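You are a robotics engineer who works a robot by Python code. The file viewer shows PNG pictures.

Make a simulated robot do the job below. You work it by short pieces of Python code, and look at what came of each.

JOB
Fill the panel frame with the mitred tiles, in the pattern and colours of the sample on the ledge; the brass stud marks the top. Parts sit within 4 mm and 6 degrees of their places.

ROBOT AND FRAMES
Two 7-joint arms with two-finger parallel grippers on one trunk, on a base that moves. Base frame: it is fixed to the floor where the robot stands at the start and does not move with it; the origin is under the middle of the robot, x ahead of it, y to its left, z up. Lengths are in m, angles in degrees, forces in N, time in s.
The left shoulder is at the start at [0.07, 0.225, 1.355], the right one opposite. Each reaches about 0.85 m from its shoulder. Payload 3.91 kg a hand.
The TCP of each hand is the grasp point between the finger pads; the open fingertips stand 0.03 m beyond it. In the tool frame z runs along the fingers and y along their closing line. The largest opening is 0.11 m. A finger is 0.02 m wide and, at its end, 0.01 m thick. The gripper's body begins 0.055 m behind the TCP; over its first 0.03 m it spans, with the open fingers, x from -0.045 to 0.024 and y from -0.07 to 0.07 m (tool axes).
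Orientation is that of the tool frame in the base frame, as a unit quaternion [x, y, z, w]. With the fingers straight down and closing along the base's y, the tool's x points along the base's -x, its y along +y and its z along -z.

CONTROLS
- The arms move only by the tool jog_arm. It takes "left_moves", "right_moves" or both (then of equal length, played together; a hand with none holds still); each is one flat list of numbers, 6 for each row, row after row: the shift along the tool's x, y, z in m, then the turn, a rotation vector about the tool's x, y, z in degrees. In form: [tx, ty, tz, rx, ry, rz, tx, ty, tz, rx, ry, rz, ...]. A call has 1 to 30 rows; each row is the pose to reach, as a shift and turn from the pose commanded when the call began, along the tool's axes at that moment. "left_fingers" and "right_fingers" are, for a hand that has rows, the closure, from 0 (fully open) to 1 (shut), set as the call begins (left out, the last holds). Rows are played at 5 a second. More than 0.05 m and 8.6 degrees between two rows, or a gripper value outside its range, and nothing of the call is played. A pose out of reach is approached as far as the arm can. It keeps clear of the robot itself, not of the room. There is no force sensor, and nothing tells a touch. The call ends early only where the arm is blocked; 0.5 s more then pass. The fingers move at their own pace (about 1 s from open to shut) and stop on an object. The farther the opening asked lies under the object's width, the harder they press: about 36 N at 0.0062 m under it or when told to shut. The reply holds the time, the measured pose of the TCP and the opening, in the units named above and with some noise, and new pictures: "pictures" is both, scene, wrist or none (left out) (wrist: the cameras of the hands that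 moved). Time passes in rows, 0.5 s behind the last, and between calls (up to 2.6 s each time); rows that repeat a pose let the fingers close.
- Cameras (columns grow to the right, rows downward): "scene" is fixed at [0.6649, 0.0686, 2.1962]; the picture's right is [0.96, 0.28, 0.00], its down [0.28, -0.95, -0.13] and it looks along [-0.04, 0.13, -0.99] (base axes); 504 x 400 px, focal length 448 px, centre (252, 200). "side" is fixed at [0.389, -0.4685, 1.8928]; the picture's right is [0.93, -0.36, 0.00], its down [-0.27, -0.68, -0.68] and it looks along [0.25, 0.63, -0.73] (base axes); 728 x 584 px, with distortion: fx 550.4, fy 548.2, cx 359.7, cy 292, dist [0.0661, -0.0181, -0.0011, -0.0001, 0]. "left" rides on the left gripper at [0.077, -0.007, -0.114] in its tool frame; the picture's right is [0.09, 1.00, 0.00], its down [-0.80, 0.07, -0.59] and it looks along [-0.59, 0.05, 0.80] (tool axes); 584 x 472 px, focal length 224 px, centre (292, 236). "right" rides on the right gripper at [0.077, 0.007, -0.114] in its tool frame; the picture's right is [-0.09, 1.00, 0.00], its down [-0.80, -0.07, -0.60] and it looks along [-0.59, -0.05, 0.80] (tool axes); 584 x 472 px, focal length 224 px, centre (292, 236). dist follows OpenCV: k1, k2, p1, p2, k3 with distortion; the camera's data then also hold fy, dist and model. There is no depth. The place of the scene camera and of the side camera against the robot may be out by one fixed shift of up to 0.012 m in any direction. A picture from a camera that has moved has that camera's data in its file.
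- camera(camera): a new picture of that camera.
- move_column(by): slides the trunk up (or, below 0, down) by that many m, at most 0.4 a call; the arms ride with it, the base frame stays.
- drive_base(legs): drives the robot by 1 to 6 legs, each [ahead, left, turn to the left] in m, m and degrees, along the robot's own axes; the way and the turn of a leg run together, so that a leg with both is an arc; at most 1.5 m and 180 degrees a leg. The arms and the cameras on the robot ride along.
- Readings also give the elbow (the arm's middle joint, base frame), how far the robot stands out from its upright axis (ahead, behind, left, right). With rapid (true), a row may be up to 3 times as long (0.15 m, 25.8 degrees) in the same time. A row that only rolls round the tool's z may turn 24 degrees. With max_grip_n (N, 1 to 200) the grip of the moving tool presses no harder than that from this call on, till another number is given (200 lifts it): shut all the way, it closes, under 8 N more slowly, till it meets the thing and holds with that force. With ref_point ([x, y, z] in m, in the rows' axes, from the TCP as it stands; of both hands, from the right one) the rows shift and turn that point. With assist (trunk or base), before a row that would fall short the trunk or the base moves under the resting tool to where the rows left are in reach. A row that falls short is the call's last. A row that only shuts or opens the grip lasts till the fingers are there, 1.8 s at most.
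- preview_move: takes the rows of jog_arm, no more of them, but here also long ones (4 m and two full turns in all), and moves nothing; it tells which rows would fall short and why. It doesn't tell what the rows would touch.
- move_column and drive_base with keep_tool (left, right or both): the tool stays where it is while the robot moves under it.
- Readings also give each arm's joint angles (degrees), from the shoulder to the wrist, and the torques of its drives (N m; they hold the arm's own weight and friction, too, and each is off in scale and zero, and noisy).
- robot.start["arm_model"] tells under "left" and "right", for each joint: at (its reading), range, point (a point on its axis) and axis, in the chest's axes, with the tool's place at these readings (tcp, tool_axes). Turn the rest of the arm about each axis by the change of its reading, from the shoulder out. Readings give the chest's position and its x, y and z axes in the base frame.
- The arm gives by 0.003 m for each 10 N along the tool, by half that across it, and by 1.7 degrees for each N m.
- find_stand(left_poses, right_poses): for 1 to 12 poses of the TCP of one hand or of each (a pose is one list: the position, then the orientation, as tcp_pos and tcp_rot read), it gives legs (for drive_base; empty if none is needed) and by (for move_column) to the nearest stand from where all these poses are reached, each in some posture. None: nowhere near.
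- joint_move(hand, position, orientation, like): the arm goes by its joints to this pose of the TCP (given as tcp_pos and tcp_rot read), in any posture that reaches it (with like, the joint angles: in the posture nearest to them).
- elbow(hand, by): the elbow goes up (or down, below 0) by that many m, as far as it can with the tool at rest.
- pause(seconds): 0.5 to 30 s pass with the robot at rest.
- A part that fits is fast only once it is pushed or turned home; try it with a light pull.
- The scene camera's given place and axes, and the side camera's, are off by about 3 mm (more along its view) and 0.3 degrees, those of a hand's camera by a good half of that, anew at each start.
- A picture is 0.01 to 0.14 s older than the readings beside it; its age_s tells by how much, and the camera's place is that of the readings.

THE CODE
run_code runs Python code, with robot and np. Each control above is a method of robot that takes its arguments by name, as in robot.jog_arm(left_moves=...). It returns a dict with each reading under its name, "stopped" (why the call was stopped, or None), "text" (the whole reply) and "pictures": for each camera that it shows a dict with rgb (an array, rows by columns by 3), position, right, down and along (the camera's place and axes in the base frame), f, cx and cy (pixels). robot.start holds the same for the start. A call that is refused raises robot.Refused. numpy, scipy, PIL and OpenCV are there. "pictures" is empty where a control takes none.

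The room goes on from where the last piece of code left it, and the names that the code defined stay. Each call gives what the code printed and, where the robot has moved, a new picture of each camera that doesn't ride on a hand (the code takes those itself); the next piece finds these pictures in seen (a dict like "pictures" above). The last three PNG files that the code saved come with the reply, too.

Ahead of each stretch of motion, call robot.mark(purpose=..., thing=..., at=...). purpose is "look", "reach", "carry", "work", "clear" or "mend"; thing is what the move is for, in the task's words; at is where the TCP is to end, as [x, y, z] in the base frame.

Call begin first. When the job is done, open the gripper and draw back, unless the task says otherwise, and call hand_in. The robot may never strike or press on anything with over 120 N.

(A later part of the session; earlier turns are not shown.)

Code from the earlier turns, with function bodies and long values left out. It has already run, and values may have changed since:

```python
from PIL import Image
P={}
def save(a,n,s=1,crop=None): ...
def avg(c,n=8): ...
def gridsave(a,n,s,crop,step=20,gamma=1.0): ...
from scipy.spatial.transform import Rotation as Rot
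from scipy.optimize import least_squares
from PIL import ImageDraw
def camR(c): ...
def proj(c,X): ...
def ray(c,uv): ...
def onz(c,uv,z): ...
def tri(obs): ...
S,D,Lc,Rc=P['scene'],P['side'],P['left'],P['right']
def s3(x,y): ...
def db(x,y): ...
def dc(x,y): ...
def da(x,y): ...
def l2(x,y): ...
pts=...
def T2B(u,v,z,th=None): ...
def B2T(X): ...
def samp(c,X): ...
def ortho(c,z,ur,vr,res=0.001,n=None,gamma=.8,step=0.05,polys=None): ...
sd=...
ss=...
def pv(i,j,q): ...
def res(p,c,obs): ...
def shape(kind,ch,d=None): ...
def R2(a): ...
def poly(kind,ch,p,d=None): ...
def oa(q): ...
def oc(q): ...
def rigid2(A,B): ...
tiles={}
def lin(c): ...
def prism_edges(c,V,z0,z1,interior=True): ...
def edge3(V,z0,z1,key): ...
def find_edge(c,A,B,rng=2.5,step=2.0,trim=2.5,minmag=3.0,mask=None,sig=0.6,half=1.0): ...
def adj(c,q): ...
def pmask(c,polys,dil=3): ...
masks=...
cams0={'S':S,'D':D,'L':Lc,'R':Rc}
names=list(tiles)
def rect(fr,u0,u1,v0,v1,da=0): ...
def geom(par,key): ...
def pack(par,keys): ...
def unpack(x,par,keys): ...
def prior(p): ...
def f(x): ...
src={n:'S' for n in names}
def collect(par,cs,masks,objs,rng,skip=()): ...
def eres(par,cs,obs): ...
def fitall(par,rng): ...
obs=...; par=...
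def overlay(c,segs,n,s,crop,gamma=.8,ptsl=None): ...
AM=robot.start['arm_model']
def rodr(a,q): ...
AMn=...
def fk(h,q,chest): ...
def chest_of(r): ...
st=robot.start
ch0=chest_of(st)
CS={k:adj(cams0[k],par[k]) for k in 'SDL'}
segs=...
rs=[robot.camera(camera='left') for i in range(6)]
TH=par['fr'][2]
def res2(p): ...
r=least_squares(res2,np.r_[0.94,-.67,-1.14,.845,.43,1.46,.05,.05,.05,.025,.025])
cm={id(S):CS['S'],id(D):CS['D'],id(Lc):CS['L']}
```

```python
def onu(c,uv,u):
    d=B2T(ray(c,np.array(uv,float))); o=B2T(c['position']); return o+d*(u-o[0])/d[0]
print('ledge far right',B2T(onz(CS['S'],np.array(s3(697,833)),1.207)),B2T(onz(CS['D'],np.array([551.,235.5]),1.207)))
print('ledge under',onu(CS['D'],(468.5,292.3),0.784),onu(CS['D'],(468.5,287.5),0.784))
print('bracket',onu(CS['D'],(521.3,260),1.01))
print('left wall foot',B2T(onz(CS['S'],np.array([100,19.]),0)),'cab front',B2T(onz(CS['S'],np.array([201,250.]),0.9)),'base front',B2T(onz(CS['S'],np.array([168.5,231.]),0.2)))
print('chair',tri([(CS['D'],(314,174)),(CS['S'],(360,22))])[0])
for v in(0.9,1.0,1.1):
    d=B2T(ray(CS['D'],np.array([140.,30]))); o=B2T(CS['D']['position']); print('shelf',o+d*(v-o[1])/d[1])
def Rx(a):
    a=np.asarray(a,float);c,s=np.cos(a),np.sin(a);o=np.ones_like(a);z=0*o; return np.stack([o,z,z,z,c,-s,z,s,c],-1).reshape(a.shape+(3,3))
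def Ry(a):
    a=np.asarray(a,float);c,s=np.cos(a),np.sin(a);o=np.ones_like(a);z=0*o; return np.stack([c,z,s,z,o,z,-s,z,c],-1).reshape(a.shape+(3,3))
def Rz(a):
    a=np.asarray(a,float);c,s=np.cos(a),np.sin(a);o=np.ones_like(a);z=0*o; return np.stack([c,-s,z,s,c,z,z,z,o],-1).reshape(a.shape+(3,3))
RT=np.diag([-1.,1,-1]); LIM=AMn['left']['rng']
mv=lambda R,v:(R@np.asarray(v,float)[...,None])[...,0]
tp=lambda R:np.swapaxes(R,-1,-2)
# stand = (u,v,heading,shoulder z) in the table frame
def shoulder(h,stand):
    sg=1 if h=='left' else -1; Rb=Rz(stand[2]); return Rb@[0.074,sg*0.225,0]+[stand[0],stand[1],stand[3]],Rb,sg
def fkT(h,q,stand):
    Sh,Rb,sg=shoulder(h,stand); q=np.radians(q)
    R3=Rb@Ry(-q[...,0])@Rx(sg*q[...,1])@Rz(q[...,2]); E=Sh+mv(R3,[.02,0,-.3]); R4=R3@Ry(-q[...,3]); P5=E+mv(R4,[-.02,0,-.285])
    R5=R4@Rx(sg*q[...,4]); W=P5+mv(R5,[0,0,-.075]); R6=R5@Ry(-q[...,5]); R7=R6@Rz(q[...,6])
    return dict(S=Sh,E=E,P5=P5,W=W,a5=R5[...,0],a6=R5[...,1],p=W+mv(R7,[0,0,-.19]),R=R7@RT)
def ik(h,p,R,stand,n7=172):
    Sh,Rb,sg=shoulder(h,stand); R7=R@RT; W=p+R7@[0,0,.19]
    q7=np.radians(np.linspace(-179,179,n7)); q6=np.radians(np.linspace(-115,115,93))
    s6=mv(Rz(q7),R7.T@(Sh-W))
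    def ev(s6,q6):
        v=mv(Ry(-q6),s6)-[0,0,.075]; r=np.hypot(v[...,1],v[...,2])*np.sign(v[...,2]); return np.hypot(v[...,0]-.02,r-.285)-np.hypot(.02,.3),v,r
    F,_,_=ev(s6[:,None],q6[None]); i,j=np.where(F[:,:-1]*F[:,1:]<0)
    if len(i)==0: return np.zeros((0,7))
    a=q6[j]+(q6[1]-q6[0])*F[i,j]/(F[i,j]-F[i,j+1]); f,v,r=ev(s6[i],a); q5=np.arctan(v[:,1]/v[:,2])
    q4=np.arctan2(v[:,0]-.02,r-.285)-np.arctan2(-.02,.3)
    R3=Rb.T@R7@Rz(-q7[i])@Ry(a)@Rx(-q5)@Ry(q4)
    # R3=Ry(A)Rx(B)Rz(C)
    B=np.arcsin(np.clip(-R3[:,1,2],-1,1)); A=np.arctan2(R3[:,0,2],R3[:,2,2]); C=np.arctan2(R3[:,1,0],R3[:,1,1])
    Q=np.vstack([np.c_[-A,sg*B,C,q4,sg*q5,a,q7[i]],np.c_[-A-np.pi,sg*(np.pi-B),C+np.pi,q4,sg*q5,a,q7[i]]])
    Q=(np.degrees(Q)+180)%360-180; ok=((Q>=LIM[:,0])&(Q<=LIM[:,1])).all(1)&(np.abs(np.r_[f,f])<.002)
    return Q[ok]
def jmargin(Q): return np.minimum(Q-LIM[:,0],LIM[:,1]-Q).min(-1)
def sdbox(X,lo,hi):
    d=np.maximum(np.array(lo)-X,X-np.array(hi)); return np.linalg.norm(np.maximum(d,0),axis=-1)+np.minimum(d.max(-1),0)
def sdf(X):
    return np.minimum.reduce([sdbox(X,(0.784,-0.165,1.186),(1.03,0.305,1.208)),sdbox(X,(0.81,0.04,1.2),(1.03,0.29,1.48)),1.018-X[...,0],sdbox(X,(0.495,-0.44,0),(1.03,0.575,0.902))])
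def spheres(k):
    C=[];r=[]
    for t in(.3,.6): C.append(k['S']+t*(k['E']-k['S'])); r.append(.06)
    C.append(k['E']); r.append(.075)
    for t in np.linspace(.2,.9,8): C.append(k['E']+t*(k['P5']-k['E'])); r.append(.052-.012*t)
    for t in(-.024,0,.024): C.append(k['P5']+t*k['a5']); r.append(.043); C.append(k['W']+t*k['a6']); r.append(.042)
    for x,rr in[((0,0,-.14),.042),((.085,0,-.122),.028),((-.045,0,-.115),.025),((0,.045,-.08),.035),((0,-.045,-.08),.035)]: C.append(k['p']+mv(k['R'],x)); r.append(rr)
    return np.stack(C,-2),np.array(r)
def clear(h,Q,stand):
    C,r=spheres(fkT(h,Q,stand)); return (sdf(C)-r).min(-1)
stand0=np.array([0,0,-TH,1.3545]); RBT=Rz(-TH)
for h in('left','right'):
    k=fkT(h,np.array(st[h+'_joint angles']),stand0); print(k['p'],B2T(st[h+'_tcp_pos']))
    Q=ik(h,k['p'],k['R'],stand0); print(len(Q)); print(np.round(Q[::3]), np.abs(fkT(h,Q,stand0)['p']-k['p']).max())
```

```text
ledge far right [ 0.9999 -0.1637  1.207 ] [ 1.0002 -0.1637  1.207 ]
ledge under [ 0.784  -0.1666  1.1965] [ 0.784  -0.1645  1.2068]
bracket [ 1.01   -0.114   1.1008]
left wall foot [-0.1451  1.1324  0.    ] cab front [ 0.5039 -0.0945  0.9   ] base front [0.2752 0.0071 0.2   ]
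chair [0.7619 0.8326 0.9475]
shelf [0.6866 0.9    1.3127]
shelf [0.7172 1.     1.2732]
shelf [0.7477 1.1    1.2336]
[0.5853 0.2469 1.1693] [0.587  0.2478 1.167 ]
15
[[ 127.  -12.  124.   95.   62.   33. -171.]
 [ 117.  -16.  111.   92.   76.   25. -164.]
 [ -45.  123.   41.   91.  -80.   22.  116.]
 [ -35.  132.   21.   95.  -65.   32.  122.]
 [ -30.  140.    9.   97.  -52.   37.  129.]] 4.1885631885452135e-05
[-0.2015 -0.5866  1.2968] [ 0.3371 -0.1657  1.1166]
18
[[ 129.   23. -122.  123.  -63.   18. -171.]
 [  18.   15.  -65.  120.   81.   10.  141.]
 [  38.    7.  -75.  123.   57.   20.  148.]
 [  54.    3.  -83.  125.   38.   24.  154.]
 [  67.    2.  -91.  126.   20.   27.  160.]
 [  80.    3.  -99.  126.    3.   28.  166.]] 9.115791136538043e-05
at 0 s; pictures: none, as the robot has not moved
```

```python
_fkT,_ik=fkT,ik
SGN={'left':np.ones(7),'right':np.array([1,1,-1,1,1,1,-1.])}
def fkT(h,q,stand): return _fkT(h,np.asarray(q,float)*SGN[h],stand)
def ik(h,p,R,stand,n7=172): return _ik(h,p,R,stand,n7)*SGN[h]
k=fkT('right',st['right_joint angles'],stand0); print(k['p'],B2T(st['right_tcp_pos']),k['R'])
def sdbr(X,v):
    n=np.array([0.09,0.15]);n/=np.linalg.norm(n)
    d=-((X[...,0]-1.0)*n[0]+(X[...,2]-1.10)*n[1])
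    return np.maximum(sdbox(X,(0.85,v-.01,1.10),(1.0,v+.01,1.19)),d)
def sdf(X):
    return np.minimum.reduce([sdbox(X,(0.784,-0.165,1.188),(1.03,0.305,1.208)),sdbox(X,(0.81,0.04,1.2),(1.03,0.29,1.48)),1.0-X[...,0],sdbox(X,(0.5,-0.44,0),(1.03,0.575,0.902)),sdbr(X,-.114),sdbr(X,.254)])
# table-frame tile poses (u,v,angle)
TP={n:np.r_[B2T(np.r_[par[n][:2],0])[:2],par[n][2]-TH] for n in names}
FC=B2T(np.r_[par['fr'][:2],0])[:2]; ZM=par['zm'][0]
DIM=dict(w=.0486,h=.0481,s=.0486,a=.0243,t=.02)
COL=[['brown','blue','maple','red','grey'],['grey','maple','red','blue','brown'],['grey','maple','red','blue','brown'],['brown','blue','maple','red','grey']]
def slot(i,j,FC_=None):
    c=FC if FC_ is None else FC_
    y=[.1122,.05,0,-.05,-.1122][j]; return np.array([c[0]+y,c[1]-(i-1.5)*.05,-np.pi/2+(np.pi if j==4 else 0)])
def slotinfo(i,j): return ('T' if j in(0,4) else 'P'),(1 if i%2==0 else -1),COL[i][j]
def gripdir(kind,ch): return np.pi/2 if kind=='T' else (np.pi/4 if ch>0 else 3*np.pi/4)
def toolR(psi,tilt):
    """psi: heading of the tool's x (camera side); tilt>0 leans the wrist toward the camera side"""
    return Rz(psi)@Ry(tilt)@np.diag([1.,-1,-1])
def toolpose(xy,zlow,psi,tilt):
    """lowest fingertip corner at zlow, contact patch centred near xy"""
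    R=toolR(psi,tilt); s=np.sin(abs(tilt))
    tip=np.array([xy[0],xy[1],zlow+0.01*s])-Rz(psi)@[np.sign(tilt)*min(0.006,0.006*s/0.5),0,0]
    return tip-0.03*R[:,2],R
def best(h,p,R,stand,jm=6):
    Q=ik(h,p,R,stand)
    if len(Q): Q=Q[jmargin(Q)>jm]
    if not len(Q): return None
    c=clear(h,Q,stand); return Q,c
for zs in(1.355,1.25,1.15,1.08):
  stand=np.array([0.17,0.07,0,zs]); print('--- shoulder z',zs)
  for n in['blueA','brownC','redB','redC','brownB','brownD','mapleD','greyB','blueB','greyC']:
    t=tiles[n]; s=''
    for h in('left','right'):
      if (h=='left' and TP[n][1]<-0.2) or (h=='right' and TP[n][1]>0.2): continue
      s+=' | '+h
      for tilt in(-40,-30,-20,0,20,30,40):
        g=TP[n][2]+gripdir(t['kind'],t['ch']); 
        if np.cos(g)>0: g+=np.pi
        b=[best(h,*toolpose(TP[n],ZM+.013+.01,g+f,np.radians(tilt)*sg),stand) for f,sg in((0,1),(np.pi,-1))]
        s+=' %d:'%tilt+'/'.join('--' if x is None else '%d'%(x[1].max()*1000) for x in b)
    print(n,round(np.degrees(g))%360,s)
```

```text
[ 0.3356 -0.1667  1.1185] [ 0.3371 -0.1657  1.1166] [[-0.9583  0.2856  0.0023]
 [ 0.2856  0.9583  0.0001]
 [-0.0022  0.0008 -1.    ]]
--- shoulder z 1.355
blueA 150  | left -40:--/-- -30:--/-- -20:--/-- 0:--/-- 20:-24/-24 30:11/7 40:46/22
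brownC 173  | left -40:--/-- -30:--/-- -20:--/-- 0:--/-- 20:--/-- 30:--/-- 40:--/-- | right -40:--/-- -30:--/-- -20:--/-- 0:--/-- 20:--/-- 30:--/-- 40:--/--
redB 245  | left -40:--/-- -30:--/-- -20:--/-- 0:--/-- 20:--/-- 30:--/-- 40:--/-- | right -40:--/-- -30:--/-- -20:--/-- 0:--/-- 20:--/-- 30:--/-- 40:--/--
redC 124  | left -40:--/-- -30:--/-- -20:--/-- 0:--/-- 20:--/-- 30:--/-- 40:--/-- | right -40:--/-- -30:--/-- -20:--/-- 0:--/-- 20:--/-- 30:--/-- 40:--/--
brownB 104  | left -40:29/29 -30:14/14 -20:4/4 0:2/1 20:52/46 30:87/56 40:62/66
brownD 115  | left -40:--/-- -30:--/-- -20:--/-- 0:--/-- 20:--/-- 30:29/28 40:57/51 | right -40:42/42 -30:17/17 -20:6/6 0:2/2 20:22/22 30:42/42 40:62/59
mapleD 194  | left -40:--/-- -30:--/-- -20:--/-- 0:57/49 20:66/66 30:76/76 40:62/78
greyB 159  | right -40:--/-- -30:--/-- -20:--/-- 0:--/-- 20:--/-- 30:61/35 40:62/64
blueB 199  | right -40:--/-- -30:--/-- -20:--/-- 0:54/54 20:94/92 30:87/87 40:62/78
greyC 190  | right -40:--/-- -30:--/-- -20:--/-- 0:97/97 20:94/94 30:87/87 40:62/78
--- shoulder z 1.25
blueA 150  | left -40:--/-- -30:--/-- -20:--/-- 0:--/-- 20:0/-2 30:24/7 40:48/22
brownC 173  | left -40:--/-- -30:--/-- -20:--/-- 0:--/-- 20:--/-- 30:-3/-3 40:36/35 | right -40:--/-- -30:--/-- -20:--/-- 0:--/-- 20:--/-- 30:--/-- 40:31/31
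redB 245  | left -40:--/-- -30:--/-- -20:--/-- 0:--/-- 20:--/-- 30:--/-- 40:--/-- | right -40:--/-- -30:--/-- -20:--/-- 0:--/-- 20:--/-- 30:3/3 40:28/28
redC 124  | left -40:--/-- -30:--/-- -20:--/-- 0:--/-- 20:--/-- 30:--/-- 40:--/-- | right -40:--/-- -30:--/-- -20:--/-- 0:--/-- 20:-19/-19 30:4/4 40:31/14
brownB 104  | left -40:33/33 -30:--/-52 -20:--/-- 0:-12/-12 20:41/41 30:74/56 40:62/66
brownD 115  | left -40:--/-- -30:--/-- -20:--/-- 0:--/-- 20:--/-- 30:32/32 40:51/51 | right -40:11/11 -30:-25/-25 -20:-39/-39 0:-15/-15 20:5/5 30:15/15 40:--/--
mapleD 194  | left -40:--/-- -30:--/-- -20:--/-- 0:63/49 20:66/66 30:76/76 40:62/78
greyB 159  | right -40:--/-- -30:--/-- -20:--/-- 0:--/-- 20:45/9 30:61/35 40:62/64
blueB 199  | right -40:--/-- -30:--/-- -20:29/29 0:46/46 20:81/83 30:87/87 40:62/78
greyC 190  | right -40:--/-- -30:--/-- -20:94/63 0:97/97 20:94/94 30:87/87 40:62/78
--- shoulder z 1.15
blueA 150  | left -40:--/-- -30:--/-- -20:--/-- 0:--/-- 20:0/-2 30:24/7 40:39/22
brownC 173  | left -40:--/-- -30:--/-- -20:--/-- 0:--/-- 20:--/-- 30:17/8 40:38/38 | right -40:--/-- -30:--/-- -20:--/-- 0:--/-- 20:--/-- 30:--/-- 40:40/38
redB 245  | left -40:--/-- -30:--/-- -20:--/-- 0:--/-- 20:--/-- 30:--/-- 40:--/-- | right -40:--/-- -30:--/-- -20:--/-- 0:--/-- 20:-13/-13 30:3/3 40:28/28
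redC 124  | left -40:--/-- -30:--/-- -20:--/-- 0:--/-- 20:--/-- 30:--/-- 40:--/-- | right -40:--/-- -30:--/-- -20:--/-- 0:--/-- 20:-14/-14 30:10/4 40:35/14
brownB 104  | left -40:--/-23 -30:--/-- -20:--/-- 0:-4/-4 20:41/41 30:69/56 40:62/66
brownD 115  | left -40:--/-- -30:--/-- -20:--/-- 0:--/-- 20:--/-- 30:41/41 40:49/49 | right -40:7/7 -30:-27/-27 -20:-34/-34 0:-8/-8 20:14/14 30:28/28 40:--/--
mapleD 194  | left -40:--/-- -30:--/-- -20:--/-- 0:64/49 20:54/54 30:61/61 40:62/77
greyB 159  | right -40:--/-- -30:--/-- -20:--/-- 0:--/-- 20:45/9 30:61/35 40:62/64
blueB 199  | right -40:--/-- -30:--/-- -20:--/-- 0:45/45 20:77/83 30:87/87 40:62/78
greyC 190  | right -40:--/-- -30:--/-- -20:--/-- 0:97/97 20:94/94 30:87/87 40:62/78
--- shoulder z 1.08
blueA 150  | left -40:--/-- -30:--/-- -20:--/-- 0:--/-- 20:0/-2 30:17/7 40:35/22
brownC 173  | left -40:--/-- -30:--/-- -20:--/-- 0:--/-- 20:--/-- 30:24/8 40:28/28 | right -40:--/-- -30:--/-- -20:--/-- 0:--/-- 20:--/-- 30:--/-- 40:34/34
redB 245  | left -40:--/-- -30:--/-- -20:--/-- 0:--/-- 20:--/-- 30:--/-- 40:--/-- | right -40:--/-- -30:--/-- -20:--/-- 0:--/-- 20:-13/-13 30:3/3 40:28/28
redC 124  | left -40:--/-- -30:--/-- -20:--/-- 0:--/-- 20:--/-- 30:--/-- 40:--/-- | right -40:--/-- -30:--/-- -20:--/-- 0:--/-- 20:-14/-14 30:10/4 40:35/14
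brownB 104  | left -40:--/-- -30:--/-42 -20:-47/-46 0:1/1 20:25/25 30:65/56 40:62/66
brownD 115  | left -40:--/-- -30:--/-- -20:--/-- 0:--/-- 20:--/-- 30:42/42 40:57/57 | right -40:55/55 -30:--/-- -20:-36/-35 0:-4/-4 20:19/19 30:34/34 40:--/--
mapleD 194  | left -40:--/-- -30:--/-- -20:--/-- 0:--/-- 20:56/56 30:67/67 40:62/76
greyB 159  | right -40:--/-- -30:--/-- -20:--/-- 0:--/-- 20:45/9 30:61/35 40:62/64
blueB 199  | right -40:--/-- -30:--/-- -20:--/-- 0:46/46 20:75/84 30:87/87 40:62/78
greyC 190  | right -40:--/-- -30:--/-- -20:--/-- 0:97/97 20:94/94 30:87/87 40:62/78
at 0 s; pictures: none, as the robot has not moved
```

```python
def show(h,p,R,stand,m=5):
    b=best(h,p,R,stand,2)
    if b is None: print('   none'); return
    Q,c=b; k=fkT(h,Q,stand); o=np.argsort(k['E'][:,2]+10*(Q[:,1]>90)); o=o[np.unique(np.linspace(0,len(o)-1,m).astype(int))]
    for i in o: print('   ',np.round(Q[i]).astype(int),'E',np.round(k['E'][i],2),'clr %d'%(c[i]*1000))
stand=np.array([0.17,0.07,0,1.25])
for h,ij,psi,tilt in[('left',(0,2),135,0),('left',(0,1),135,20),('right',(2,1),135,20),('right',(3,1),225,20),('right',(2,4),180,0),('right',(2,4),180,20),('right',(3,0),180,30),('right',(2,2),135,40),('right',(1,2),225,40)]:
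    print(h,ij,psi,tilt); show(h,*toolpose(slot(*ij),.93,np.radians(psi),np.radians(tilt)),stand)
for h,n,psi,tilt in[('left','blueA',150,40),('left','brownC',173,40),('right','redB',245,42),('right','redC',124,42),('right','brownD',295,30),('right','greyB',159,30),('left','brownB',104,20)]:
    print(h,n); show(h,*toolpose(TP[n],.915,np.radians(psi),np.radians(tilt)),stand)
```

```text
left (0, 2) 135 0
    [  96   20 -103   82  -79    7  108] E [0.53 0.38 1.27] clr 38
    [ 103   18 -115   85  -71   14  112] E [0.53 0.37 1.31] clr 47
    [ 112   14 -127   88  -59   22  118] E [0.52 0.35 1.35] clr 51
    [ 118    9 -137   90  -48   27  125] E [0.52 0.33 1.38] clr 54
    [ 122    4 -145   91  -38   31  131] E [0.51 0.31 1.4 ] clr 56
left (0, 1) 135 20
    [  22  -12  -10   96   15 -103  -47] E [0.37 0.23 0.98] clr 59
    [  21  -15   -3   97   -4 -103  -35] E [0.37 0.21 0.99] clr 60
    [  22  -19    4   96  -26 -104  -20] E [0.37 0.2  0.99] clr 54
    [ 82  33 -87  89 -69  -9  97] E [0.5  0.44 1.22] clr 38
    [ 119   18 -142   95  -28   14  125] E [0.5  0.38 1.38] clr 56
right (2, 1) 135 20
    [  35   -6  -31   82  -20 -111   93] E [ 0.43 -0.11  1.02] clr 43
    [  34  -10  -25   80  -35 -112  104] E [ 0.43 -0.1   1.02] clr 41
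    [  39   -1  -44   82   16 -111   68] E [ 0.44 -0.14  1.03] clr 51
    [  99   -2 -112   68  -81   -2 -156] E [ 0.54 -0.13  1.29] clr 45
    [ 119  -15 -144   77  -50   26 -135] E [ 0.5  -0.07  1.37] clr 60
right (3, 1) 225 20
    [  22  -12   -9   96   15 -103  -47] E [ 0.37 -0.09  0.98] clr 59
    [  21  -15   -3   97   -4 -103  -35] E [ 0.37 -0.07  0.99] clr 60
    [  28   -4  -23   91   56 -107  -74] E [ 0.4  -0.13  0.99] clr 49
    [ 83  33 -87  89 -69  -9  97] E [ 0.5  -0.3   1.22] clr 38
    [ 120   18 -142   95  -28   14  125] E [ 0.5  -0.24  1.38] clr 56
right (2, 4) 180 0
    [ 126    4 -134  111  -41   21 -169] E [ 0.5  -0.16  1.41] clr 102
    [ 128    2 -137  111  -36   22 -166] E [ 0.49 -0.15  1.43] clr 102
    [ 131   -1 -140  111  -32   23 -164] E [ 0.48 -0.14  1.43] clr 102
    [ 133   -3 -142  112  -27   24 -162] E [ 0.47 -0.13  1.44] clr 102
    [ 135   -6 -145  112  -23   25 -160] E [ 0.47 -0.11  1.45] clr 102
right (2, 4) 180 20
    [   3    0  -32  123  -26 -111   55] E [ 0.28 -0.14  0.95] clr 99
    [   7    7  -39  124   -8 -110   47] E [ 0.3  -0.18  0.95] clr 99
    [  20   18  -56  123   29 -111   30] E [ 0.35 -0.23  0.98] clr 90
    [ 118    9 -123  121  -59   -9 -162] E [ 0.51 -0.18  1.38] clr 99
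    [ 145  -18 -144  124  -20    2 -146] E [ 0.42 -0.05  1.47] clr 99
right (3, 0) 180 30
    [ 27   1 -25  90   5 -88  20] E [ 0.4  -0.15  0.99] clr 55
    [ 29   2 -20  89 -27 -87  47] E [ 0.41 -0.16  1.  ] clr 45
    [ 33 -10 -28  81  72 -82 -43] E [ 0.42 -0.09  1.01] clr 46
    [ 47  11 -33  78 -81 -71 110] E [ 0.47 -0.2   1.06] clr 35
    [ 114   10 -137   87  -42   -4  169] E [ 0.52 -0.19  1.36] clr 53
right (2, 2) 135 40
    [ 110  -18 -130   83  -79    1 -129] E [ 0.51 -0.05  1.34] clr 68
    [ 114  -21 -134   84  -75    5 -127] E [ 0.5  -0.04  1.35] clr 68
right (1, 2) 225 40
    [ 14  -9  -8 104 -76 -73  43] E [ 0.33 -0.11  0.97] clr 68
    [  8 -18  -4 106 -61 -80  20] E [ 0.3  -0.06  0.97] clr 68
    [ 27  14 -29 104 -73 -55  68] E [ 0.39 -0.22  1.  ] clr 67
    [ 71  36 -85 108 -47 -29  99] E [ 0.48 -0.32  1.17] clr 68
    [ 119   14 -143  111  -11  -15  133] E [ 0.51 -0.22  1.38] clr 68
left blueA
    [ 42  -6  21  60 -28 -68 -18] E [0.46 0.27 1.04] clr 51
    [ 44   5   8  56 -47 -59   9] E [0.47 0.32 1.05] clr 53
    [ 49 -20  35  61  24 -70 -76] E [0.47 0.2  1.08] clr 40
    [ 79  34 -91  58 -40   1  83] E [0.5  0.45 1.2 ] clr 10
    [ 102   25 -144   63   -9   14  120] E [0.52 0.41 1.29] clr 20
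left brownC
    [ 53 -13 -19  39   6 -54  12] E [0.49 0.22 1.09] clr 42
    [ 56  -7 -29  39  -9 -54  32] E [0.5  0.25 1.1 ] clr 35
    [ 67  -2 -54  33 -32 -42  70] E [0.52 0.27 1.14] clr 8
    [ 82  -5 -99  26 -42 -13 112] E [0.54 0.25 1.2 ] clr -6
    [  92  -11 -145   34  -30   10  154] E [0.54 0.23 1.25] clr -10
right redB
    [ 59 -11  37  35 -19 -76 -62] E [ 0.51 -0.11  1.11] clr 32
    [ 60 -16  41  37   5 -78 -85] E [ 0.51 -0.09  1.12] clr 25
    [  68  -16   49   30   32  -73 -112] E [ 0.52 -0.09  1.15] clr 10
    [  84   11 -111   28  -34   42   66] E [ 0.54 -0.2   1.21] clr -2
    [  91   11 -144   37    6   44  106] E [ 0.54 -0.2   1.24] clr 14
right redC
    [ 61   0 -46  33  15 -80  70] E [ 0.51 -0.14  1.12] clr 33
    [ 61  -4 -44  29  28 -77  58] E [ 0.51 -0.12  1.12] clr 37
    [ 64   3 -49  34 -12 -80  95] E [ 0.52 -0.15  1.13] clr 28
    [ 66 -12 -33  14  43 -65  41] E [ 0.52 -0.08  1.15] clr 37
    [ 82 -20 108  19  41  47 -55] E [ 0.53 -0.07  1.2 ] clr -5
right brownD
    [  89   11 -120   25  -81   56  -12] E [ 0.54 -0.2   1.23] clr -36
    [  92   16 -123   36  -72   57   -1] E [ 0.54 -0.22  1.25] clr -34
    [  96   19 -130   45  -58   60   12] E [ 0.53 -0.24  1.27] clr -29
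    [ 100   20 -137   51  -46   62   22] E [ 0.53 -0.24  1.28] clr -24
    [ 103   20 -145   56  -30   64   35] E [ 0.53 -0.25  1.3 ] clr -12
right greyB
    [ 52  13   6  43   2 -67   5] E [ 0.49 -0.22  1.09] clr 61
    [ 59   5  20  37  32 -60 -30] E [ 0.51 -0.19  1.11] clr 61
    [ 73   1  53  24  52 -33 -66] E [ 0.53 -0.18  1.18] clr 49
    [  85   26 -100   24  -52   -1  112] E [ 0.52 -0.27  1.22] clr 61
    [  96    5  145   39   27   23 -141] E [ 0.54 -0.2   1.27] clr 61
left brownB
    [  41   -5   19   71   12 -109  -99] E [0.45 0.28 1.04] clr 39
    [  42   -2   11   68   35 -110 -116] E [0.46 0.29 1.04] clr 42
    [  45   -9   37   68  -36 -110  -64] E [0.47 0.26 1.05] clr 39
    [  96   37 -115   61  -59   29   45] E [0.49 0.46 1.27] clr 19
    [ 109   31 -144   68  -32   41   66] E [0.5  0.44 1.32] clr 37
at 0 s; pictures: none, as the robot has not moved
```

```python
def fam(Q): return np.where(Q[:,5]<-40,0,1)
def okpose(h,xy,zl,psi,tilt,stand,lift=0.028,jm=7,cm=0.018):
    out=[]
    ps=[toolpose(xy,zl+l,psi,tilt) for l in(0,lift)]
    bs=[best(h,p,R,stand,jm) for p,R in ps]
    if any(b is None for b in bs): return [False,False]
    return [all(((fam(Q)==f)&(c>cm)&(Q[:,1]<90)&(Q[:,3]>20)).any() for Q,c in bs) for f in(0,1)]
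def mint(h,xy,zl,g,stand):
    s=[None,None]
    for tilt in(0,10,20,30,40,45):
        o=okpose(h,xy,zl,g,np.radians(tilt),stand); o2=okpose(h,xy,zl,g+np.pi,-np.radians(tilt),stand)
        for f in(0,1):
            if s[f] is None and (o[f] or o2[f]): s[f]='%d%s%s'%(tilt,'n' if o[f] else '','f' if o2[f] else '')
        if None not in s: break
    return '%5s/%-5s'%tuple(x or '-' for x in s)
import time; t0=time.time()
stands=[np.array([0.18,0.07,0,z]) for z in(1.42,1.35,1.28,1.21)]+[np.array([0.10,0.07,0,z]) for z in(1.3,1.2)]
for n in names:
    t=tiles[n]; g=TP[n][2]+gripdir(t['kind'],t['ch'])
    if np.cos(g)>0: g+=np.pi
    h='left' if TP[n][1]>0.07 else 'right'
    print('%7s %5s %3d'%(n,h,round(np.degrees(g))%360),' '.join(mint(h,TP[n],.915,g,s) for s in stands))
for i in range(4):
  for j in range(5):
    k,ch,col=slotinfo(i,j); g=slot(i,j)[2]+gripdir(k,ch)
    if np.cos(g)>0: g+=np.pi
    for h in('left','right'):
        if j in(0,1,2,4): print('%7s %5s %3d'%((i,j),h,round(np.degrees(g))%360),' '.join(mint(h,slot(i,j),.925,g,s) for s in stands))
print(time.time()-t0)
```

```text
brownA  left 170   0nf/0nf    10nf/0nf    30nf/0nf       -/0nf    10nf/0nf    40nf/0f   
 mapleA  left 222   0nf/0nf     0nf/0nf    10nf/0nf    30nf/0nf     0nf/0nf    20nf/0nf  
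 mapleB  left 138   0nf/0nf    10nf/0nf       -/0nf       -/0nf    10nf/0nf       -/0nf  
 mapleC  left 217   0nf/0f     10nf/0f     30nf/0f        -/0nf    20nf/0f        -/0f   
   redA  left 210   0nf/0nf    10nf/0nf    20nf/0nf    30nf/0f     10nf/0nf    30nf/0nf  
  greyA  left 197   0nf/0nf    10nf/0nf    20nf/0nf    30nf/0nf    10nf/0nf    30nf/0nf  
 brownB  left 104  20nf/20nf   20nf/20nf      -/20nf      -/20nf   20nf/20nf   20nf/30nf 
 mapleD  left 194  10nf/10nf    0nf/10nf    0nf/0nf    10nf/0nf    20nf/20nf   10nf/20nf 
  blueA  left 150   40n/40n     40n/40n     40n/40n     40n/40n       -/-       40n/45n  
 brownC  left 173     -/-         -/45n    40nf/-      40nf/-         -/-         -/-    
   redB right 245     -/-         -/-      45nf/-      45nf/-         -/-         -/-    
   redC right 124     -/-         -/-       45n/-       40n/-         -/-         -/-    
 brownD right 115  30nf/-      30nf/-         -/-         -/30nf   30nf/-         -/-    
  greyB right 159     -/45nf   30nf/30nf    20n/30nf    20n/30nf      -/-      45nf/45nf 
  greyC right 190   0nf/0nf     0nf/0nf    10nf/0nf    20nf/0nf    10nf/10nf    0nf/10nf 
  blueB right 199   0nf/0nf     0nf/0nf    10nf/0nf    20nf/0nf     0nf/10nf    0nf/10nf 
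  blueC right 160   0nf/0nf    10nf/0nf    20nf/0nf    30nf/0nf    10nf/0nf    30nf/0nf  
  blueD right 220   0nf/0nf    10nf/0nf       -/0nf       -/0nf    10nf/0nf       -/0nf  
   redD right 213   0nf/0nf    10nf/0nf       -/0nf       -/0nf       -/0nf       -/0nf  
  greyD right 263   0nf/0nf       -/0nf       -/0nf       -/0nf       -/0nf       -/0nf  
 (0, 0)  left 180  30nf/30nf   30nf/30nf   30nf/30nf   30nf/30nf   30nf/30nf   30nf/30nf 
 (0, 0) right 180  30nf/30nf   30nf/30nf   30nf/30nf   30nf/30nf   30nf/30nf   30nf/30nf 
 (0, 1)  left 135  10nf/10nf   10nf/10nf   20nf/10nf   30nf/10nf   10nf/10nf   20nf/10nf 
 (0, 1) right 135  20nf/-      20nf/-      20nf/-         -/-         -/-         -/-    
 (0, 2)  left 135   0nf/0nf    10nf/0nf    20nf/0nf    30nf/0nf    10nf/0nf    30nf/0nf  
 (0, 2) right 135   0nf/0nf    10nf/0nf       -/0nf       -/0nf    30nf/-         -/-    
 (0, 4)  left 180   0nf/0nf    10nf/0f     20nf/0f        -/0f     20nf/0nf    40nf/0nf  
 (0, 4) right 180   0nf/0f     10nf/0nf    30nf/0nf       -/0nf    10nf/0f     40nf/0nf  
 (1, 0)  left 180  30nf/30nf   30nf/30nf   30nf/30nf   30nf/30nf   30nf/30nf   30nf/30nf 
 (1, 0) right 180  30nf/30nf   30nf/30nf   30nf/30nf   30nf/30nf   30nf/30nf   30nf/30nf 
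 (1, 1)  left 225  10nf/10nf   10nf/10nf      -/10nf      -/10nf   10nf/20f    45nf/20nf 
 (1, 1) right 225  10nf/10nf   10nf/10nf   10nf/10nf   20nf/10nf   20nf/10nf   40nf/10nf 
 (1, 2)  left 225   0nf/0nf    10nf/0nf       -/0nf       -/0nf     0nf/0nf       -/0nf  
 (1, 2) right 225   0nf/0nf     0nf/0nf    20nf/0nf    30nf/0nf    10nf/0nf    20nf/0nf  
 (1, 4)  left 180   0nf/0nf    10nf/0f     30nf/0f     40nf/0nf    20nf/0nf    40nf/0f   
 (1, 4) right 180   0nf/0f     10nf/0nf    30nf/0nf       -/0nf    20nf/0f     40nf/0f   
 (2, 0)  left 180  30nf/30nf   30nf/30nf   30nf/30nf   30nf/30nf   30nf/30nf   30nf/30nf 
 (2, 0) right 180  30nf/30nf   30nf/30nf   30nf/30nf   30nf/30nf   30nf/30nf   30nf/30nf 
 (2, 1)  left 135  10nf/10nf   10nf/10nf   10nf/10nf   20nf/10nf   20nf/10nf   40nf/10nf 
 (2, 1) right 135  10nf/10nf   10nf/10nf      -/10nf      -/10nf   10nf/20f    45nf/20nf 
 (2, 2)  left 135   0nf/0nf     0nf/0nf    20nf/0nf    30nf/0nf    10nf/0nf    20nf/0nf  
 (2, 2) right 135   0nf/0nf    10nf/0nf       -/0nf       -/0nf     0nf/0nf       -/0nf  
 (2, 4)  left 180   0nf/0f     10nf/0nf    30nf/0nf       -/0nf    20nf/0f     40nf/0f   
 (2, 4) right 180   0nf/0nf    10nf/0f     30nf/0f     40nf/0nf    20nf/0nf    40nf/0f   
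 (3, 0)  left 180  30nf/30nf   30nf/30nf   30nf/30nf   30nf/30nf   30nf/30nf   30nf/30nf 
 (3, 0) right 180  30nf/30nf   30nf/30nf   30nf/30nf   30nf/30nf   30nf/30nf   30nf/30nf 
 (3, 1)  left 225  20nf/-      20nf/-      20nf/-         -/-         -/-         -/-    
 (3, 1) right 225  10nf/10nf   10nf/10nf   20nf/10nf   30nf/10nf   10nf/10nf   20nf/10nf 
 (3, 2)  left 225   0nf/0nf    10nf/0nf       -/0nf       -/0nf    30nf/-         -/-    
 (3, 2) right 225   0nf/0nf    10nf/0nf    20nf/0nf    30nf/0nf    10nf/0nf    30nf/0nf  
 (3, 4)  left 180   0nf/0f     10nf/0nf    30nf/0nf       -/0nf    10nf/0f     40nf/0nf  
 (3, 4) right 180   0nf/0nf    10nf/0f     20nf/0f        -/0f     20nf/0nf    40nf/0nf  
12.86301875114441
at 0 s; pictures: none, as the robot has not moved
```

```python
def tcp_of(r,h): return np.array(r[h+'_tcp_pos']),Rot.from_quat(r[h+'_tcp_rot']).as_matrix()
ims=[]
for h,c in(('left',Lc),('right',Rc)):
    p,R=tcp_of(st,h); print(h,'cam in tool',R.T@(c['position']-p),camR(c)@R)
    segs=[]
    for s in(-1,1):
        Q=np.array([[.01,s*.055,-.03],[.01,s*.055,.03],[-.01,s*.055,.03],[-.01,s*.055,-.03],[.01,s*.055,.03],[.01,s*.065,.03]])@R.T+p
        segs+=[(Q[0],Q[1]),(Q[1],Q[2]),(Q[2],Q[3]),(Q[4],Q[5])]
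        u=proj(c,Q[1]).astype(int); ims.append((u[0]-35,u[1]-15,u[0]+35,u[1]+55))
    for k in(-2,-1): cr=tuple(int(x) for x in ims[k]); print(cr); ims[k]=overlay(c,segs,None,8,cr,.7)
W_=Image.new('RGB',(1120,1120))
for i,im in enumerate(ims): W_.paste(im,(560*(i%2),560*(i//2)))
W_.save('a.png')
print('cab foot',B2T(onz(Rc,np.array([[262.,149],[460,63]]),0.0)),B2T(onz(Rc,np.array([[262.,149],[460,63]]),0.08)))
print('base front',B2T(onz(Rc,np.array([[292.,59]]),0.1)),B2T(onz(Rc,np.array([[292.,59]]),0.2)))
```

```text
left cam in tool [ 0.0784 -0.0062 -0.1124] [[ 0.0861  0.9963  0.0005]
 [-0.8026  0.0696 -0.5924]
 [-0.5902  0.0506  0.8057]]
(177, 172, 247, 242)
(335, 185, 405, 255)
right cam in tool [ 0.0775  0.0068 -0.1155] [[-0.0882  0.9961  0.0006]
 [-0.7999 -0.0705 -0.5959]
 [-0.5936 -0.0531  0.803 ]]
(179, 181, 249, 251)
(335, 168, 405, 238)
cab foot [[ 0.5182 -0.4103  0.    ]
 [ 0.5113  0.5503  0.    ]] [[ 0.5018 -0.3926  0.08  ]
 [ 0.4953  0.5057  0.08  ]]
base front [[ 0.2314 -0.1246  0.1   ]] [[ 0.2343 -0.1257  0.2   ]]
at 0 s; pictures: a.png
```

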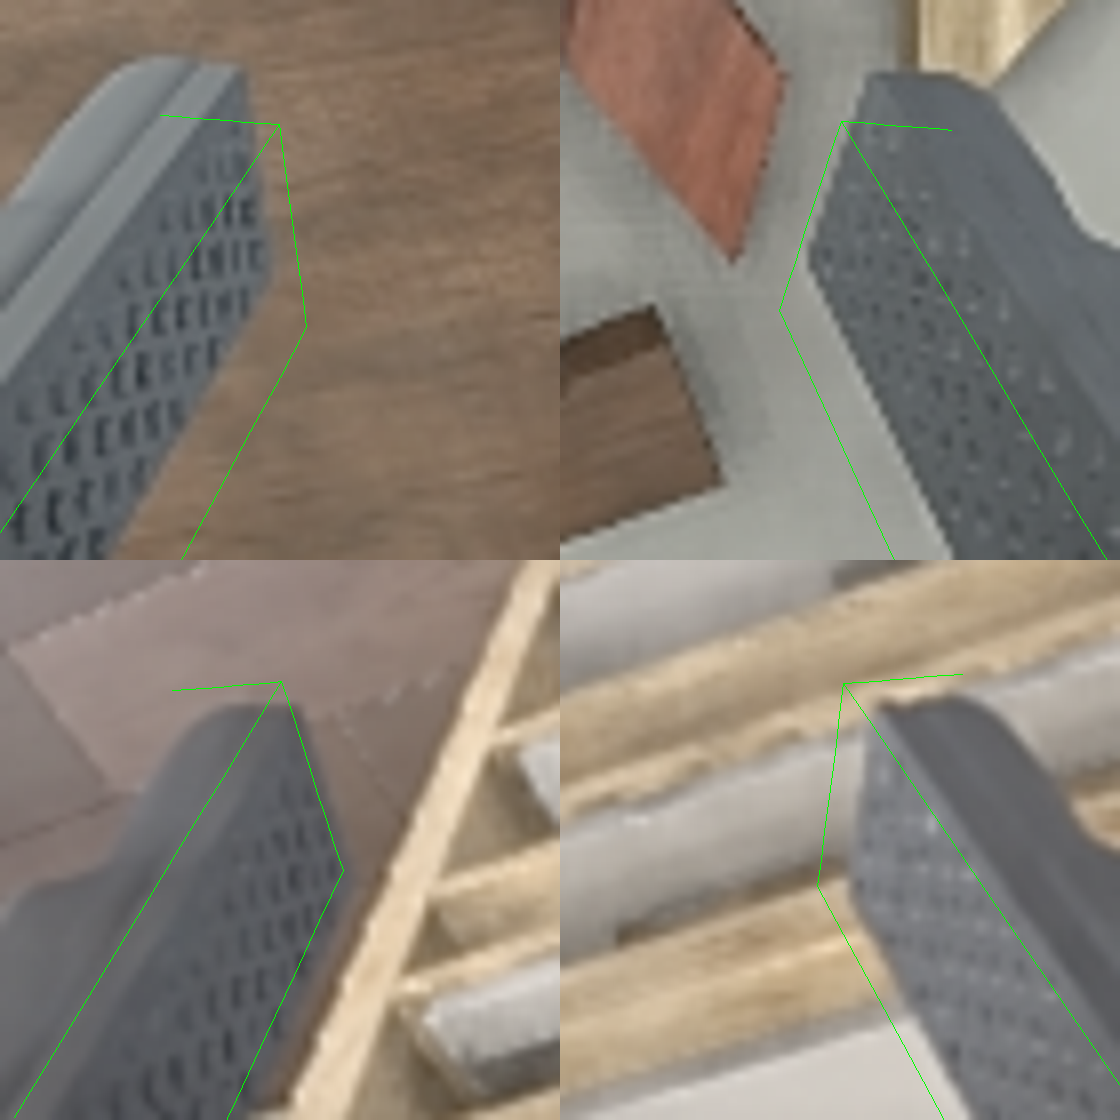

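```python
SA=np.array([0.185,0.07,0,1.28])
def rel(p,R,sa,sb):
    Rr=Rz(sb[2]-sa[2]); return Rr@(p-[sa[0],sa[1],sa[3]])+[sb[0],sb[1],sb[3]],Rr@R
cand={}
for h,p,psi,tilt in[('right',(0.74,-0.32,1.04),159,30),('right',(0.74,-0.32,1.04),339,-30),('left',(0.66,0.30,1.04),190,30),('left',(0.66,0.30,1.04),10,-30)]:
    R=toolR(np.radians(psi),np.radians(tilt)); p=np.array(p); Q,c=best(h,p,R,SA,5); m=fam(Q)==0; Q=Q[m]
    print(h,psi,len(Q))
    if not len(Q): continue
    o=np.argsort(Q[:,4]); 
    for q in Q[o[np.linspace(0,len(o)-1,7).astype(int)]]:
        q0=np.array(st[h+'_joint angles']); path=q0+np.linspace(0,1,50)[:,None]*(q-q0); k=fkT(h,path,stand0)
        a,b=k['p'][0],k['p'][-1]; t=np.clip((k['p']-a)@(b-a)/((b-a)@(b-a)),0,1); dev=np.linalg.norm(k['p']-a-t[:,None]*(b-a),axis=1).max()
        print('  ',np.round(q).astype(int),'E',np.round(fkT(h,q,SA)['E'],2),'dev %.2f zmin %.2f zend %.2f umax %.2f clr %.2f'%(dev,k['p'][:,2].min(),b[2],k['p'][:,0].max(),clear(h,path,stand0).min()))
```

```text
right 159 47
   [  32   -5   41  101  -75 -105   51] E [ 0.43 -0.14  1.03] dev 0.45 zmin 1.11 zend 1.11 umax 0.57 clr 0.26
   [  25   -1   32  105  -51 -100   37] E [ 0.4  -0.16  1.02] dev 0.44 zmin 1.11 zend 1.11 umax 0.58 clr 0.26
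   [ 20   3  24 108 -26 -98  20] E [ 0.38 -0.18  1.01] dev 0.44 zmin 1.11 zend 1.11 umax 0.58 clr 0.26
   [ 17   7  17 109   0 -97   3] E [ 0.37 -0.2   1.  ] dev 0.44 zmin 1.11 zend 1.11 umax 0.59 clr 0.26
   [ 17  12  10 108  23 -98 -12] E [ 0.36 -0.22  1.01] dev 0.45 zmin 1.11 zend 1.11 umax 0.59 clr 0.26
   [  19   18    1  106   49 -100  -28] E [ 0.37 -0.25  1.02] dev 0.45 zmin 1.11 zend 1.11 umax 0.59 clr 0.26
   [  24   26  -10  101   76 -105  -45] E [ 0.39 -0.28  1.04] dev 0.45 zmin 1.11 zend 1.11 umax 0.60 clr 0.26
right 339 35
   [  32   -5   41  101  -75 -105 -129] E [ 0.43 -0.14  1.03] dev 0.45 zmin 1.11 zend 1.11 umax 0.57 clr 0.26
   [  27   -2   34  104  -58 -101 -139] E [ 0.41 -0.16  1.02] dev 0.44 zmin 1.11 zend 1.11 umax 0.57 clr 0.26
   [  22    1   28  107  -38  -99 -152] E [ 0.39 -0.17  1.01] dev 0.44 zmin 1.11 zend 1.11 umax 0.58 clr 0.26
   [  19    4   23  108  -19  -98 -164] E [ 0.37 -0.18  1.  ] dev 0.44 zmin 1.11 zend 1.11 umax 0.58 clr 0.26
   [ 18  15   6 107  36 -99 160] E [ 0.37 -0.23  1.01] dev 0.45 zmin 1.11 zend 1.11 umax 0.59 clr 0.26
   [  20   19   -1  105   55 -101  148] E [ 0.37 -0.25  1.02] dev 0.45 zmin 1.11 zend 1.11 umax 0.59 clr 0.26
   [  24   26  -10  101   76 -105  135] E [ 0.39 -0.28  1.04] dev 0.45 zmin 1.11 zend 1.11 umax 0.60 clr 0.26
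left 190 25
   [   7  -16   15  129  -52 -106   39] E [0.31 0.22 0.99] dev 0.12 zmin 1.05 zend 1.11 umax 0.60 clr 0.15
   [   3   -6    7  130  -32 -104   30] E [0.29 0.27 0.98] dev 0.11 zmin 1.06 zend 1.11 umax 0.61 clr 0.15
   [   1    2    0  130  -13 -103   22] E [0.29 0.31 0.98] dev 0.11 zmin 1.07 zend 1.11 umax 0.63 clr 0.15
   [   2   10   -6  131    6 -103   14] E [0.29 0.35 0.99] dev 0.10 zmin 1.09 zend 1.11 umax 0.65 clr 0.14
   [   4   19  -14  130   24 -103    5] E [0.3  0.39 1.  ] dev 0.10 zmin 1.10 zend 1.11 umax 0.67 clr 0.12
   [   8   27  -22  129   44 -105   -3] E [0.32 0.42 1.01] dev 0.11 zmin 1.11 zend 1.11 umax 0.68 clr 0.11
   [  17   36  -35  127   65 -109  -12] E [0.35 0.46 1.05] dev 0.12 zmin 1.11 zend 1.11 umax 0.71 clr 0.10
left 10 13
   [   6  -16   15  129  -51 -106 -141] E [0.31 0.22 0.99] dev 0.12 zmin 1.05 zend 1.11 umax 0.60 clr 0.14
   [   4  -11   11  129  -41 -105 -146] E [0.3  0.24 0.99] dev 0.12 zmin 1.05 zend 1.11 umax 0.61 clr 0.14
   [   3   -6    7  130  -32 -104 -150] E [0.29 0.27 0.98] dev 0.11 zmin 1.06 zend 1.11 umax 0.61 clr 0.13
   [   2   -2    4  130  -22 -103 -154] E [0.29 0.29 0.98] dev 0.11 zmin 1.06 zend 1.11 umax 0.62 clr 0.13
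   [   1    2    0  130  -13 -103 -158] E [0.29 0.31 0.98] dev 0.11 zmin 1.07 zend 1.11 umax 0.63 clr 0.13
   [   1    6   -3  131   -3 -102 -162] E [0.29 0.33 0.98] dev 0.10 zmin 1.08 zend 1.11 umax 0.64 clr 0.12
   [   2   10   -6  131    6 -103 -166] E [0.29 0.35 0.99] dev 0.10 zmin 1.09 zend 1.11 umax 0.65 clr 0.12
at 0 s; pictures: none, as the robot has not moved
```

```python
def brief(h,p,R,stand):
    b=best(h,p,R,stand,3)
    if b is None: return 'none'
    Q,c=b; m=(Q[:,5]<-25)&(Q[:,1]<90)&(np.abs(Q[:,2])<85)
    if not m.any(): return 'no down'
    Q,c=Q[m],c[m]; i=np.argmax(np.minimum(jmargin(Q),25)+c*300); return '%s clr %d (%d..%d) n%d'%(np.round(Q[i]).astype(int),c[i]*1000,c.min()*1000,c.max()*1000,len(Q))
for zs in(1.28,1.34,1.42):
    s=np.array([0.19,0.07,0,zs]); print('--',zs)
    for h,xy,lab,psi,tilt,zl in[('right',TP['redB'],'redB',245,43,.93),('right',slot(2,2),'22',135,43,.93),('right',slot(0,3),'03',135,43,.93),('left',TP['redB'],'redB',245,43,.93),
        ('right',TP['redC'],'redC',124,43,.93),('right',slot(1,2),'12',225,43,.93),('right',slot(3,3),'33',225,43,.93),
        ('left',TP['blueA'],'blueA',150,40,.93),('left',slot(1,3),'13',225,40,.93),('left',slot(3,1),'31',225,40,.93),('right',TP['blueA'],'blueA',150,40,.93),
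        ('left',TP['brownC'],'brownC',173,40,.93),('right',TP['brownC'],'brownC',173,40,.93),('left',slot(0,0),'00',180,40,.95),('right',TP['brownD'],'brownD',295,30,.93),('left',TP['brownB'],'brownB',284,35,.93),('right',TP['brownD'],'brownD',115,30,.93)]:
        print(h,lab,psi,'n:',brief(h,*toolpose(xy,zl,np.radians(psi),np.radians(tilt)),s),' f:',brief(h,*toolpose(xy,zl,np.radians(psi+180),-np.radians(tilt)),s))
q0=np.array(st['right_joint angles']); q=np.array([17,7,17,109,0,-97,3.]); print(fkT('right',q0+np.linspace(0,1,9)[:,None]*(q-q0),stand0)['p'])
```

```text
-- 1.28
right redB 245 n: [ 59   0  19  26 -56 -59 -22] clr 28 (-32..32) n58  f: [ 57  -3  25  30 -52 -65 152] clr 30 (-32..32) n57
right 22 135 n: none  f: none
right 03 135 n: none  f: none
left redB 245 n: none  f: none
right redC 124 n: [ 57   6 -50  44   2 -84  85] clr 28 (-26..37) n62  f: [  56    2  -49   41   25  -82 -116] clr 14 (-26..14) n62
right 12 225 n: [  8   5 -19 109 -57 -61  39] clr 60 (60..60) n50  f: [   8    5  -19  109  -57  -61 -141] clr 80 (80..80) n40
right 33 225 n: [  4  34 -17 124 -62 -42  60] clr 60 (60..60) n18  f: [   4   34  -17  124  -62  -42 -120] clr 80 (80..80) n18
left blueA 150 n: [ 39   5   8  61 -49 -58  12] clr 43 (24..43) n57  f: [  46   21  -19   59  -56  -38 -141] clr 17 (17..17) n48
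left 13 225 n: none  f: none
left 31 225 n: [  47  -11  -68   66    1 -107  102] clr 68 (68..68) n46  f: [  47  -11  -68   66    1 -107  -79] clr 73 (73..73) n46
right blueA 150 n: none  f: none
left brownC 173 n: [ 53  -2 -37  46 -17 -54  45] clr 16 (-20..31) n56  f: [  53   -2  -37   46  -16  -54 -135] clr 16 (-20..31) n46
right brownC 173 n: [ 57 -10 -42  36  -1 -59  49] clr 22 (-22..30) n48  f: [  57  -10  -42   36   -1  -59 -131] clr 22 (-22..30) n48
left 00 180 n: [ 21   7 -35  99  26 -78   9] clr 72 (51..72) n89  f: [  27   16  -33   99  -26  -78 -118] clr 32 (32..32) n79
right brownD 295 n: no down  f: no down
left brownB 284 n: no down  f: none
right brownD 115 n: [  38   16  -47   84   21 -110   79] clr 26 (19..31) n28  f: [  38   16  -47   84   21 -110 -102] clr 26 (19..31) n28
-- 1.34
right redB 245 n: [ 56  -3  29  21 -37 -60 -47] clr 26 (-22..29) n46  f: [ 56  -3  29  21 -37 -60 133] clr 26 (-22..29) n46
right 22 135 n: [  39   10  -74   88   -1 -107  110] clr 60 (60..60) n26  f: [  39   10  -74   88   -1 -107  -70] clr 80 (80..80) n26
right 03 135 n: none  f: none
left redB 245 n: none  f: none
right redC 124 n: [ 56   0 -51  30  10 -74  81] clr 23 (-19..29) n39  f: [ 58   2 -54  31  -2 -74 -87] clr 13 (-19..14) n39
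right 12 225 n: [  8  15 -29 104 -40 -51  32] clr 60 (60..60) n49  f: [  12   19  -34  104  -39  -49 -141] clr 80 (80..80) n39
right 33 225 n: [-10  13  -5 116 -57 -48  28] clr 60 (60..60) n34  f: [  -8   22  -11  117  -53  -44 -146] clr 80 (80..80) n29
left blueA 150 n: [ 38  10  -1  54 -44 -46  12] clr 43 (23..43) n53  f: [  45   22  -28   52  -47  -29 -143] clr 17 (17..17) n43
left 13 225 n: [  35   13  -75   97   -1 -111  112] clr 68 (68..68) n13  f: [  35   13  -75   97   -1 -111  -68] clr 83 (83..83) n13
left 31 225 n: [ 45 -12 -71  58   0 -99 106] clr 68 (68..68) n48  f: [ 45 -12 -71  58   1 -99 -74] clr 73 (73..73) n49
right blueA 150 n: none  f: none
left brownC 173 n: [ 53  -5 -40  35 -11 -45  43] clr 7 (-19..17) n50  f: [  53   -5  -40   35  -11  -45 -137] clr 7 (-19..17) n40
right brownC 173 n: [ 60 -16 -44  17   0 -46  51] clr 7 (-7..11) n20  f: [  60  -16  -44   17    0  -46 -129] clr 7 (-7..11) n20
left 00 180 n: [ 19  12 -37  94  10 -70  28] clr 72 (59..72) n77  f: [  25   19  -42   94  -11  -70 -125] clr 32 (32..32) n67
right brownD 295 n: [  56    0   50   24  -80 -111  -55] clr 14 (-15..14) n23  f: [  56    0   50   23  -80 -111  125] clr 14 (-15..14) n23
left brownB 284 n: [  56   -6  -47   21   67 -100   62] clr 17 (-16..18) n54  f: [  56   -6  -47   20   67 -100 -118] clr 17 (-29..18) n61
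right brownD 115 n: [  39   13  -57   73   51 -103   58] clr 33 (14..38) n60  f: [  39   13  -57   73   51 -103 -122] clr 33 (14..38) n60
-- 1.42
right redB 245 n: none  f: none
right 22 135 n: [ 38   7 -81  75   1 -97 114] clr 59 (59..60) n33  f: [ 38   7 -81  75   1 -97 -66] clr 80 (80..80) n40
right 03 135 n: [  37   -9  -85   63   -2 -101  122] clr 59 (59..60) n23  f: [  37   -9  -85   63   -2 -101  -58] clr 80 (80..80) n29
left redB 245 n: none  f: none
right redC 124 n: none  f: none
right 12 225 n: [  1   9 -27  93 -26 -44  12] clr 60 (60..60) n46  f: [  18   26  -51   93  -23  -36 -141] clr 80 (80..80) n36
right 33 225 n: [-15   5  -2 105 -44 -44   3] clr 60 (60..60) n37  f: [   4   42  -41  106  -25  -29 -141] clr 80 (80..80) n27
left blueA 150 n: [ 38   3   9  40 -29 -42 -14] clr 37 (-15..37) n66  f: [ 38  -3  20  42 -22 -47 152] clr 17 (-15..17) n56
left 13 225 n: [  33   11  -80   85   -1 -101  118] clr 68 (68..68) n30  f: [  33   11  -80   85   -1 -101  -62] clr 83 (83..83) n34
left 31 225 n: [ 44 -18 -74  40  -4 -86 114] clr 68 (68..68) n22  f: [ 44 -18 -74  40  -3 -86 -66] clr 73 (73..73) n22
right blueA 150 n: none  f: none
left brownC 173 n: none  f: none
right brownC 173 n: none  f: none
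left 00 180 n: [ 23  17 -47  83   2 -59  47] clr 72 (66..72) n63  f: [  23   17  -47   83    2  -59 -133] clr 32 (32..32) n53
right brownD 295 n: [ 48   1  32  26 -47 -92 -87] clr 10 (-35..11) n44  f: [ 48   1  32  26 -47 -92  93] clr 10 (-46..11) n49
left brownB 284 n: [ 49   0 -39  27  14 -92 112] clr 2 (-35..7) n31  f: [ 49   0 -39  27  14 -92 -68] clr 2 (-35..7) n31
right brownD 115 n: [ 33   2 -48  57  56 -85  49] clr 37 (-24..38) n78  f: [  33    2  -48   57   56  -85 -131] clr 37 (-24..38) n87
[[ 0.3356 -0.1667  1.1185]
 [ 0.3619 -0.025   1.1492]
 [ 0.3827  0.0813  1.2414]
 [ 0.4218  0.1089  1.3666]
 [ 0.4861  0.0403  1.4694]
 [ 0.5541 -0.1062  1.4956]
 [ 0.5848 -0.2842  1.4237]
 [ 0.5423 -0.4393  1.2778]
 [ 0.419  -0.5324  1.1141]]
at 0 s; pictures: none, as the robot has not moved
```

```python
def sc(h,xy,zl,psi,tilt,stand):
    o=-99
    for ps,tl in((psi,tilt),(psi+180,-tilt)):
        b=best(h,*toolpose(xy,zl,np.radians(ps),np.radians(tl)),stand,3)
        if b is None: continue
        Q,c=b; m=(Q[:,5]<-25)&(Q[:,1]<90)&(np.abs(Q[:,2])<90)&(Q[:,3]>15)
        if m.any(): o=max(o,np.minimum(c[m]*1000,jmargin(Q[m])*4).max())
    return o
for vb,hd in[(0.07,0),(0.0,0),(-0.07,0),(0.14,0),(0.07,-15),(0.07,15),(0.0,15),(0.14,-15)]:
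  for z in(1.25,1.32,1.39):
    s=np.array([0.2,vb,np.radians(hd),z]); o=''
    for lab,h,xy,psi,tl in[('redB','right',TP['redB'],245,(43,)),('22','right',slot(2,2),135,(43,)),('redC','right',TP['redC'],124,(43,)),('blueA','left',TP['blueA'],150,(38,)),('13','left',slot(1,3),225,(38,)),('31','left',slot(3,1),225,(38,)),
       ('brC','left',TP['brownC'],173,(40,)),('brCr','right',TP['brownC'],173,(40,)),('brD','right',TP['brownD'],295,(25,33,42)),('brB','left',TP['brownB'],284,(35,43))]:
        o+=' %s:'%lab+'/'.join('%d'%sc(h,xy,.928,psi,t,s) for t in tl)
    print(vb,hd,z,o)
```

```text
0.07 0 1.25  redB:32 22:-99 redC:38 blueA:40 13:-99 31:15 brC:41 brCr:36 brD:-99/-99/-99 brB:-99/-99
0.07 0 1.32  redB:32 22:18 redC:36 blueA:40 13:-99 31:49 brC:26 brCr:25 brD:-99/-99/-99 brB:13/31
0.07 0 1.39  redB:18 22:53 redC:9 blueA:37 13:41 31:39 brC:7 brCr:-99 brD:7/21/46 brB:18/33
0.0 0 1.25  redB:32 22:-99 redC:34 blueA:40 13:-99 31:-99 brC:42 brCr:-99 brD:-99/-99/-99 brB:-99/-99
0.0 0 1.32  redB:32 22:17 redC:27 blueA:40 13:16 31:42 brC:31 brCr:-99 brD:7/-99/13 brB:19/34
0.0 0 1.39  redB:-99 22:53 redC:-99 blueA:36 13:53 31:71 brC:14 brCr:-99 brD:9/23/47 brB:20/34
-0.07 0 1.25  redB:30 22:-99 redC:27 blueA:40 13:-99 31:-99 brC:42 brCr:-99 brD:-99/-99/-99 brB:-99/-99
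-0.07 0 1.32  redB:32 22:28 redC:-99 blueA:39 13:38 31:46 brC:33 brCr:-99 brD:8/23/42 brB:23/38
-0.07 0 1.39  redB:-99 22:15 redC:-99 blueA:33 13:73 31:71 brC:17 brCr:-99 brD:9/24/47 brB:20/34
0.14 0 1.25  redB:32 22:-99 redC:38 blueA:40 13:-99 31:-99 brC:32 brCr:42 brD:-99/-99/-99 brB:-99/-99
0.14 0 1.32  redB:32 22:28 redC:38 blueA:40 13:-99 31:-99 brC:17 brCr:31 brD:-99/-99/-99 brB:19/29
0.14 0 1.39  redB:14 22:62 redC:24 blueA:38 13:38 31:-99 brC:-99 brCr:13 brD:7/20/45 brB:18/-99
0.07 -15 1.25  redB:-99 22:-99 redC:-99 blueA:34 13:-99 31:-99 brC:37 brCr:-99 brD:6/15/18 brB:-99/-99
0.07 -15 1.32  redB:-99 22:44 redC:-99 blueA:40 13:-99 31:20 brC:38 brCr:-99 brD:7/20/-99 brB:-99/-99
0.07 -15 1.39  redB:-99 22:63 redC:-99 blueA:40 13:26 31:57 brC:23 brCr:-99 brD:5/-99/-99 brB:19/19
0.07 15 1.25  redB:32 22:-99 redC:38 blueA:40 13:-99 31:-99 brC:-99 brCr:42 brD:-99/-99/-99 brB:19/27
0.07 15 1.32  redB:32 22:-99 redC:38 blueA:38 13:26 31:-99 brC:-99 brCr:39 brD:-99/-99/-99 brB:8/-99
0.07 15 1.39  redB:32 22:34 redC:37 blueA:-99 13:62 31:-99 brC:-99 brCr:25 brD:8/-99/-99 brB:-99/-99
0.0 15 1.25  redB:32 22:-99 redC:38 blueA:40 13:-99 31:29 brC:20 brCr:42 brD:-99/-99/-99 brB:19/34
0.0 15 1.32  redB:32 22:-99 redC:38 blueA:36 13:34 31:28 brC:-99 brCr:35 brD:-99/-99/-99 brB:18/-99
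0.0 15 1.39  redB:32 22:29 redC:34 blueA:-99 13:69 31:16 brC:-99 brCr:17 brD:7/19/-99 brB:-99/-99
0.14 -15 1.25  redB:-99 22:17 redC:26 blueA:31 13:-99 31:-99 brC:42 brCr:-99 brD:5/12/16 brB:-99/-99
0.14 -15 1.32  redB:-99 22:49 redC:-99 blueA:40 13:-99 31:30 brC:34 brCr:-99 brD:7/20/-99 brB:-99/-99
0.14 -15 1.39  redB:-99 22:78 redC:-99 blueA:40 13:19 31:60 brC:19 brCr:-99 brD:-99/-99/-99 brB:18/30
at 0 s; pictures: none, as the robot has not moved
```

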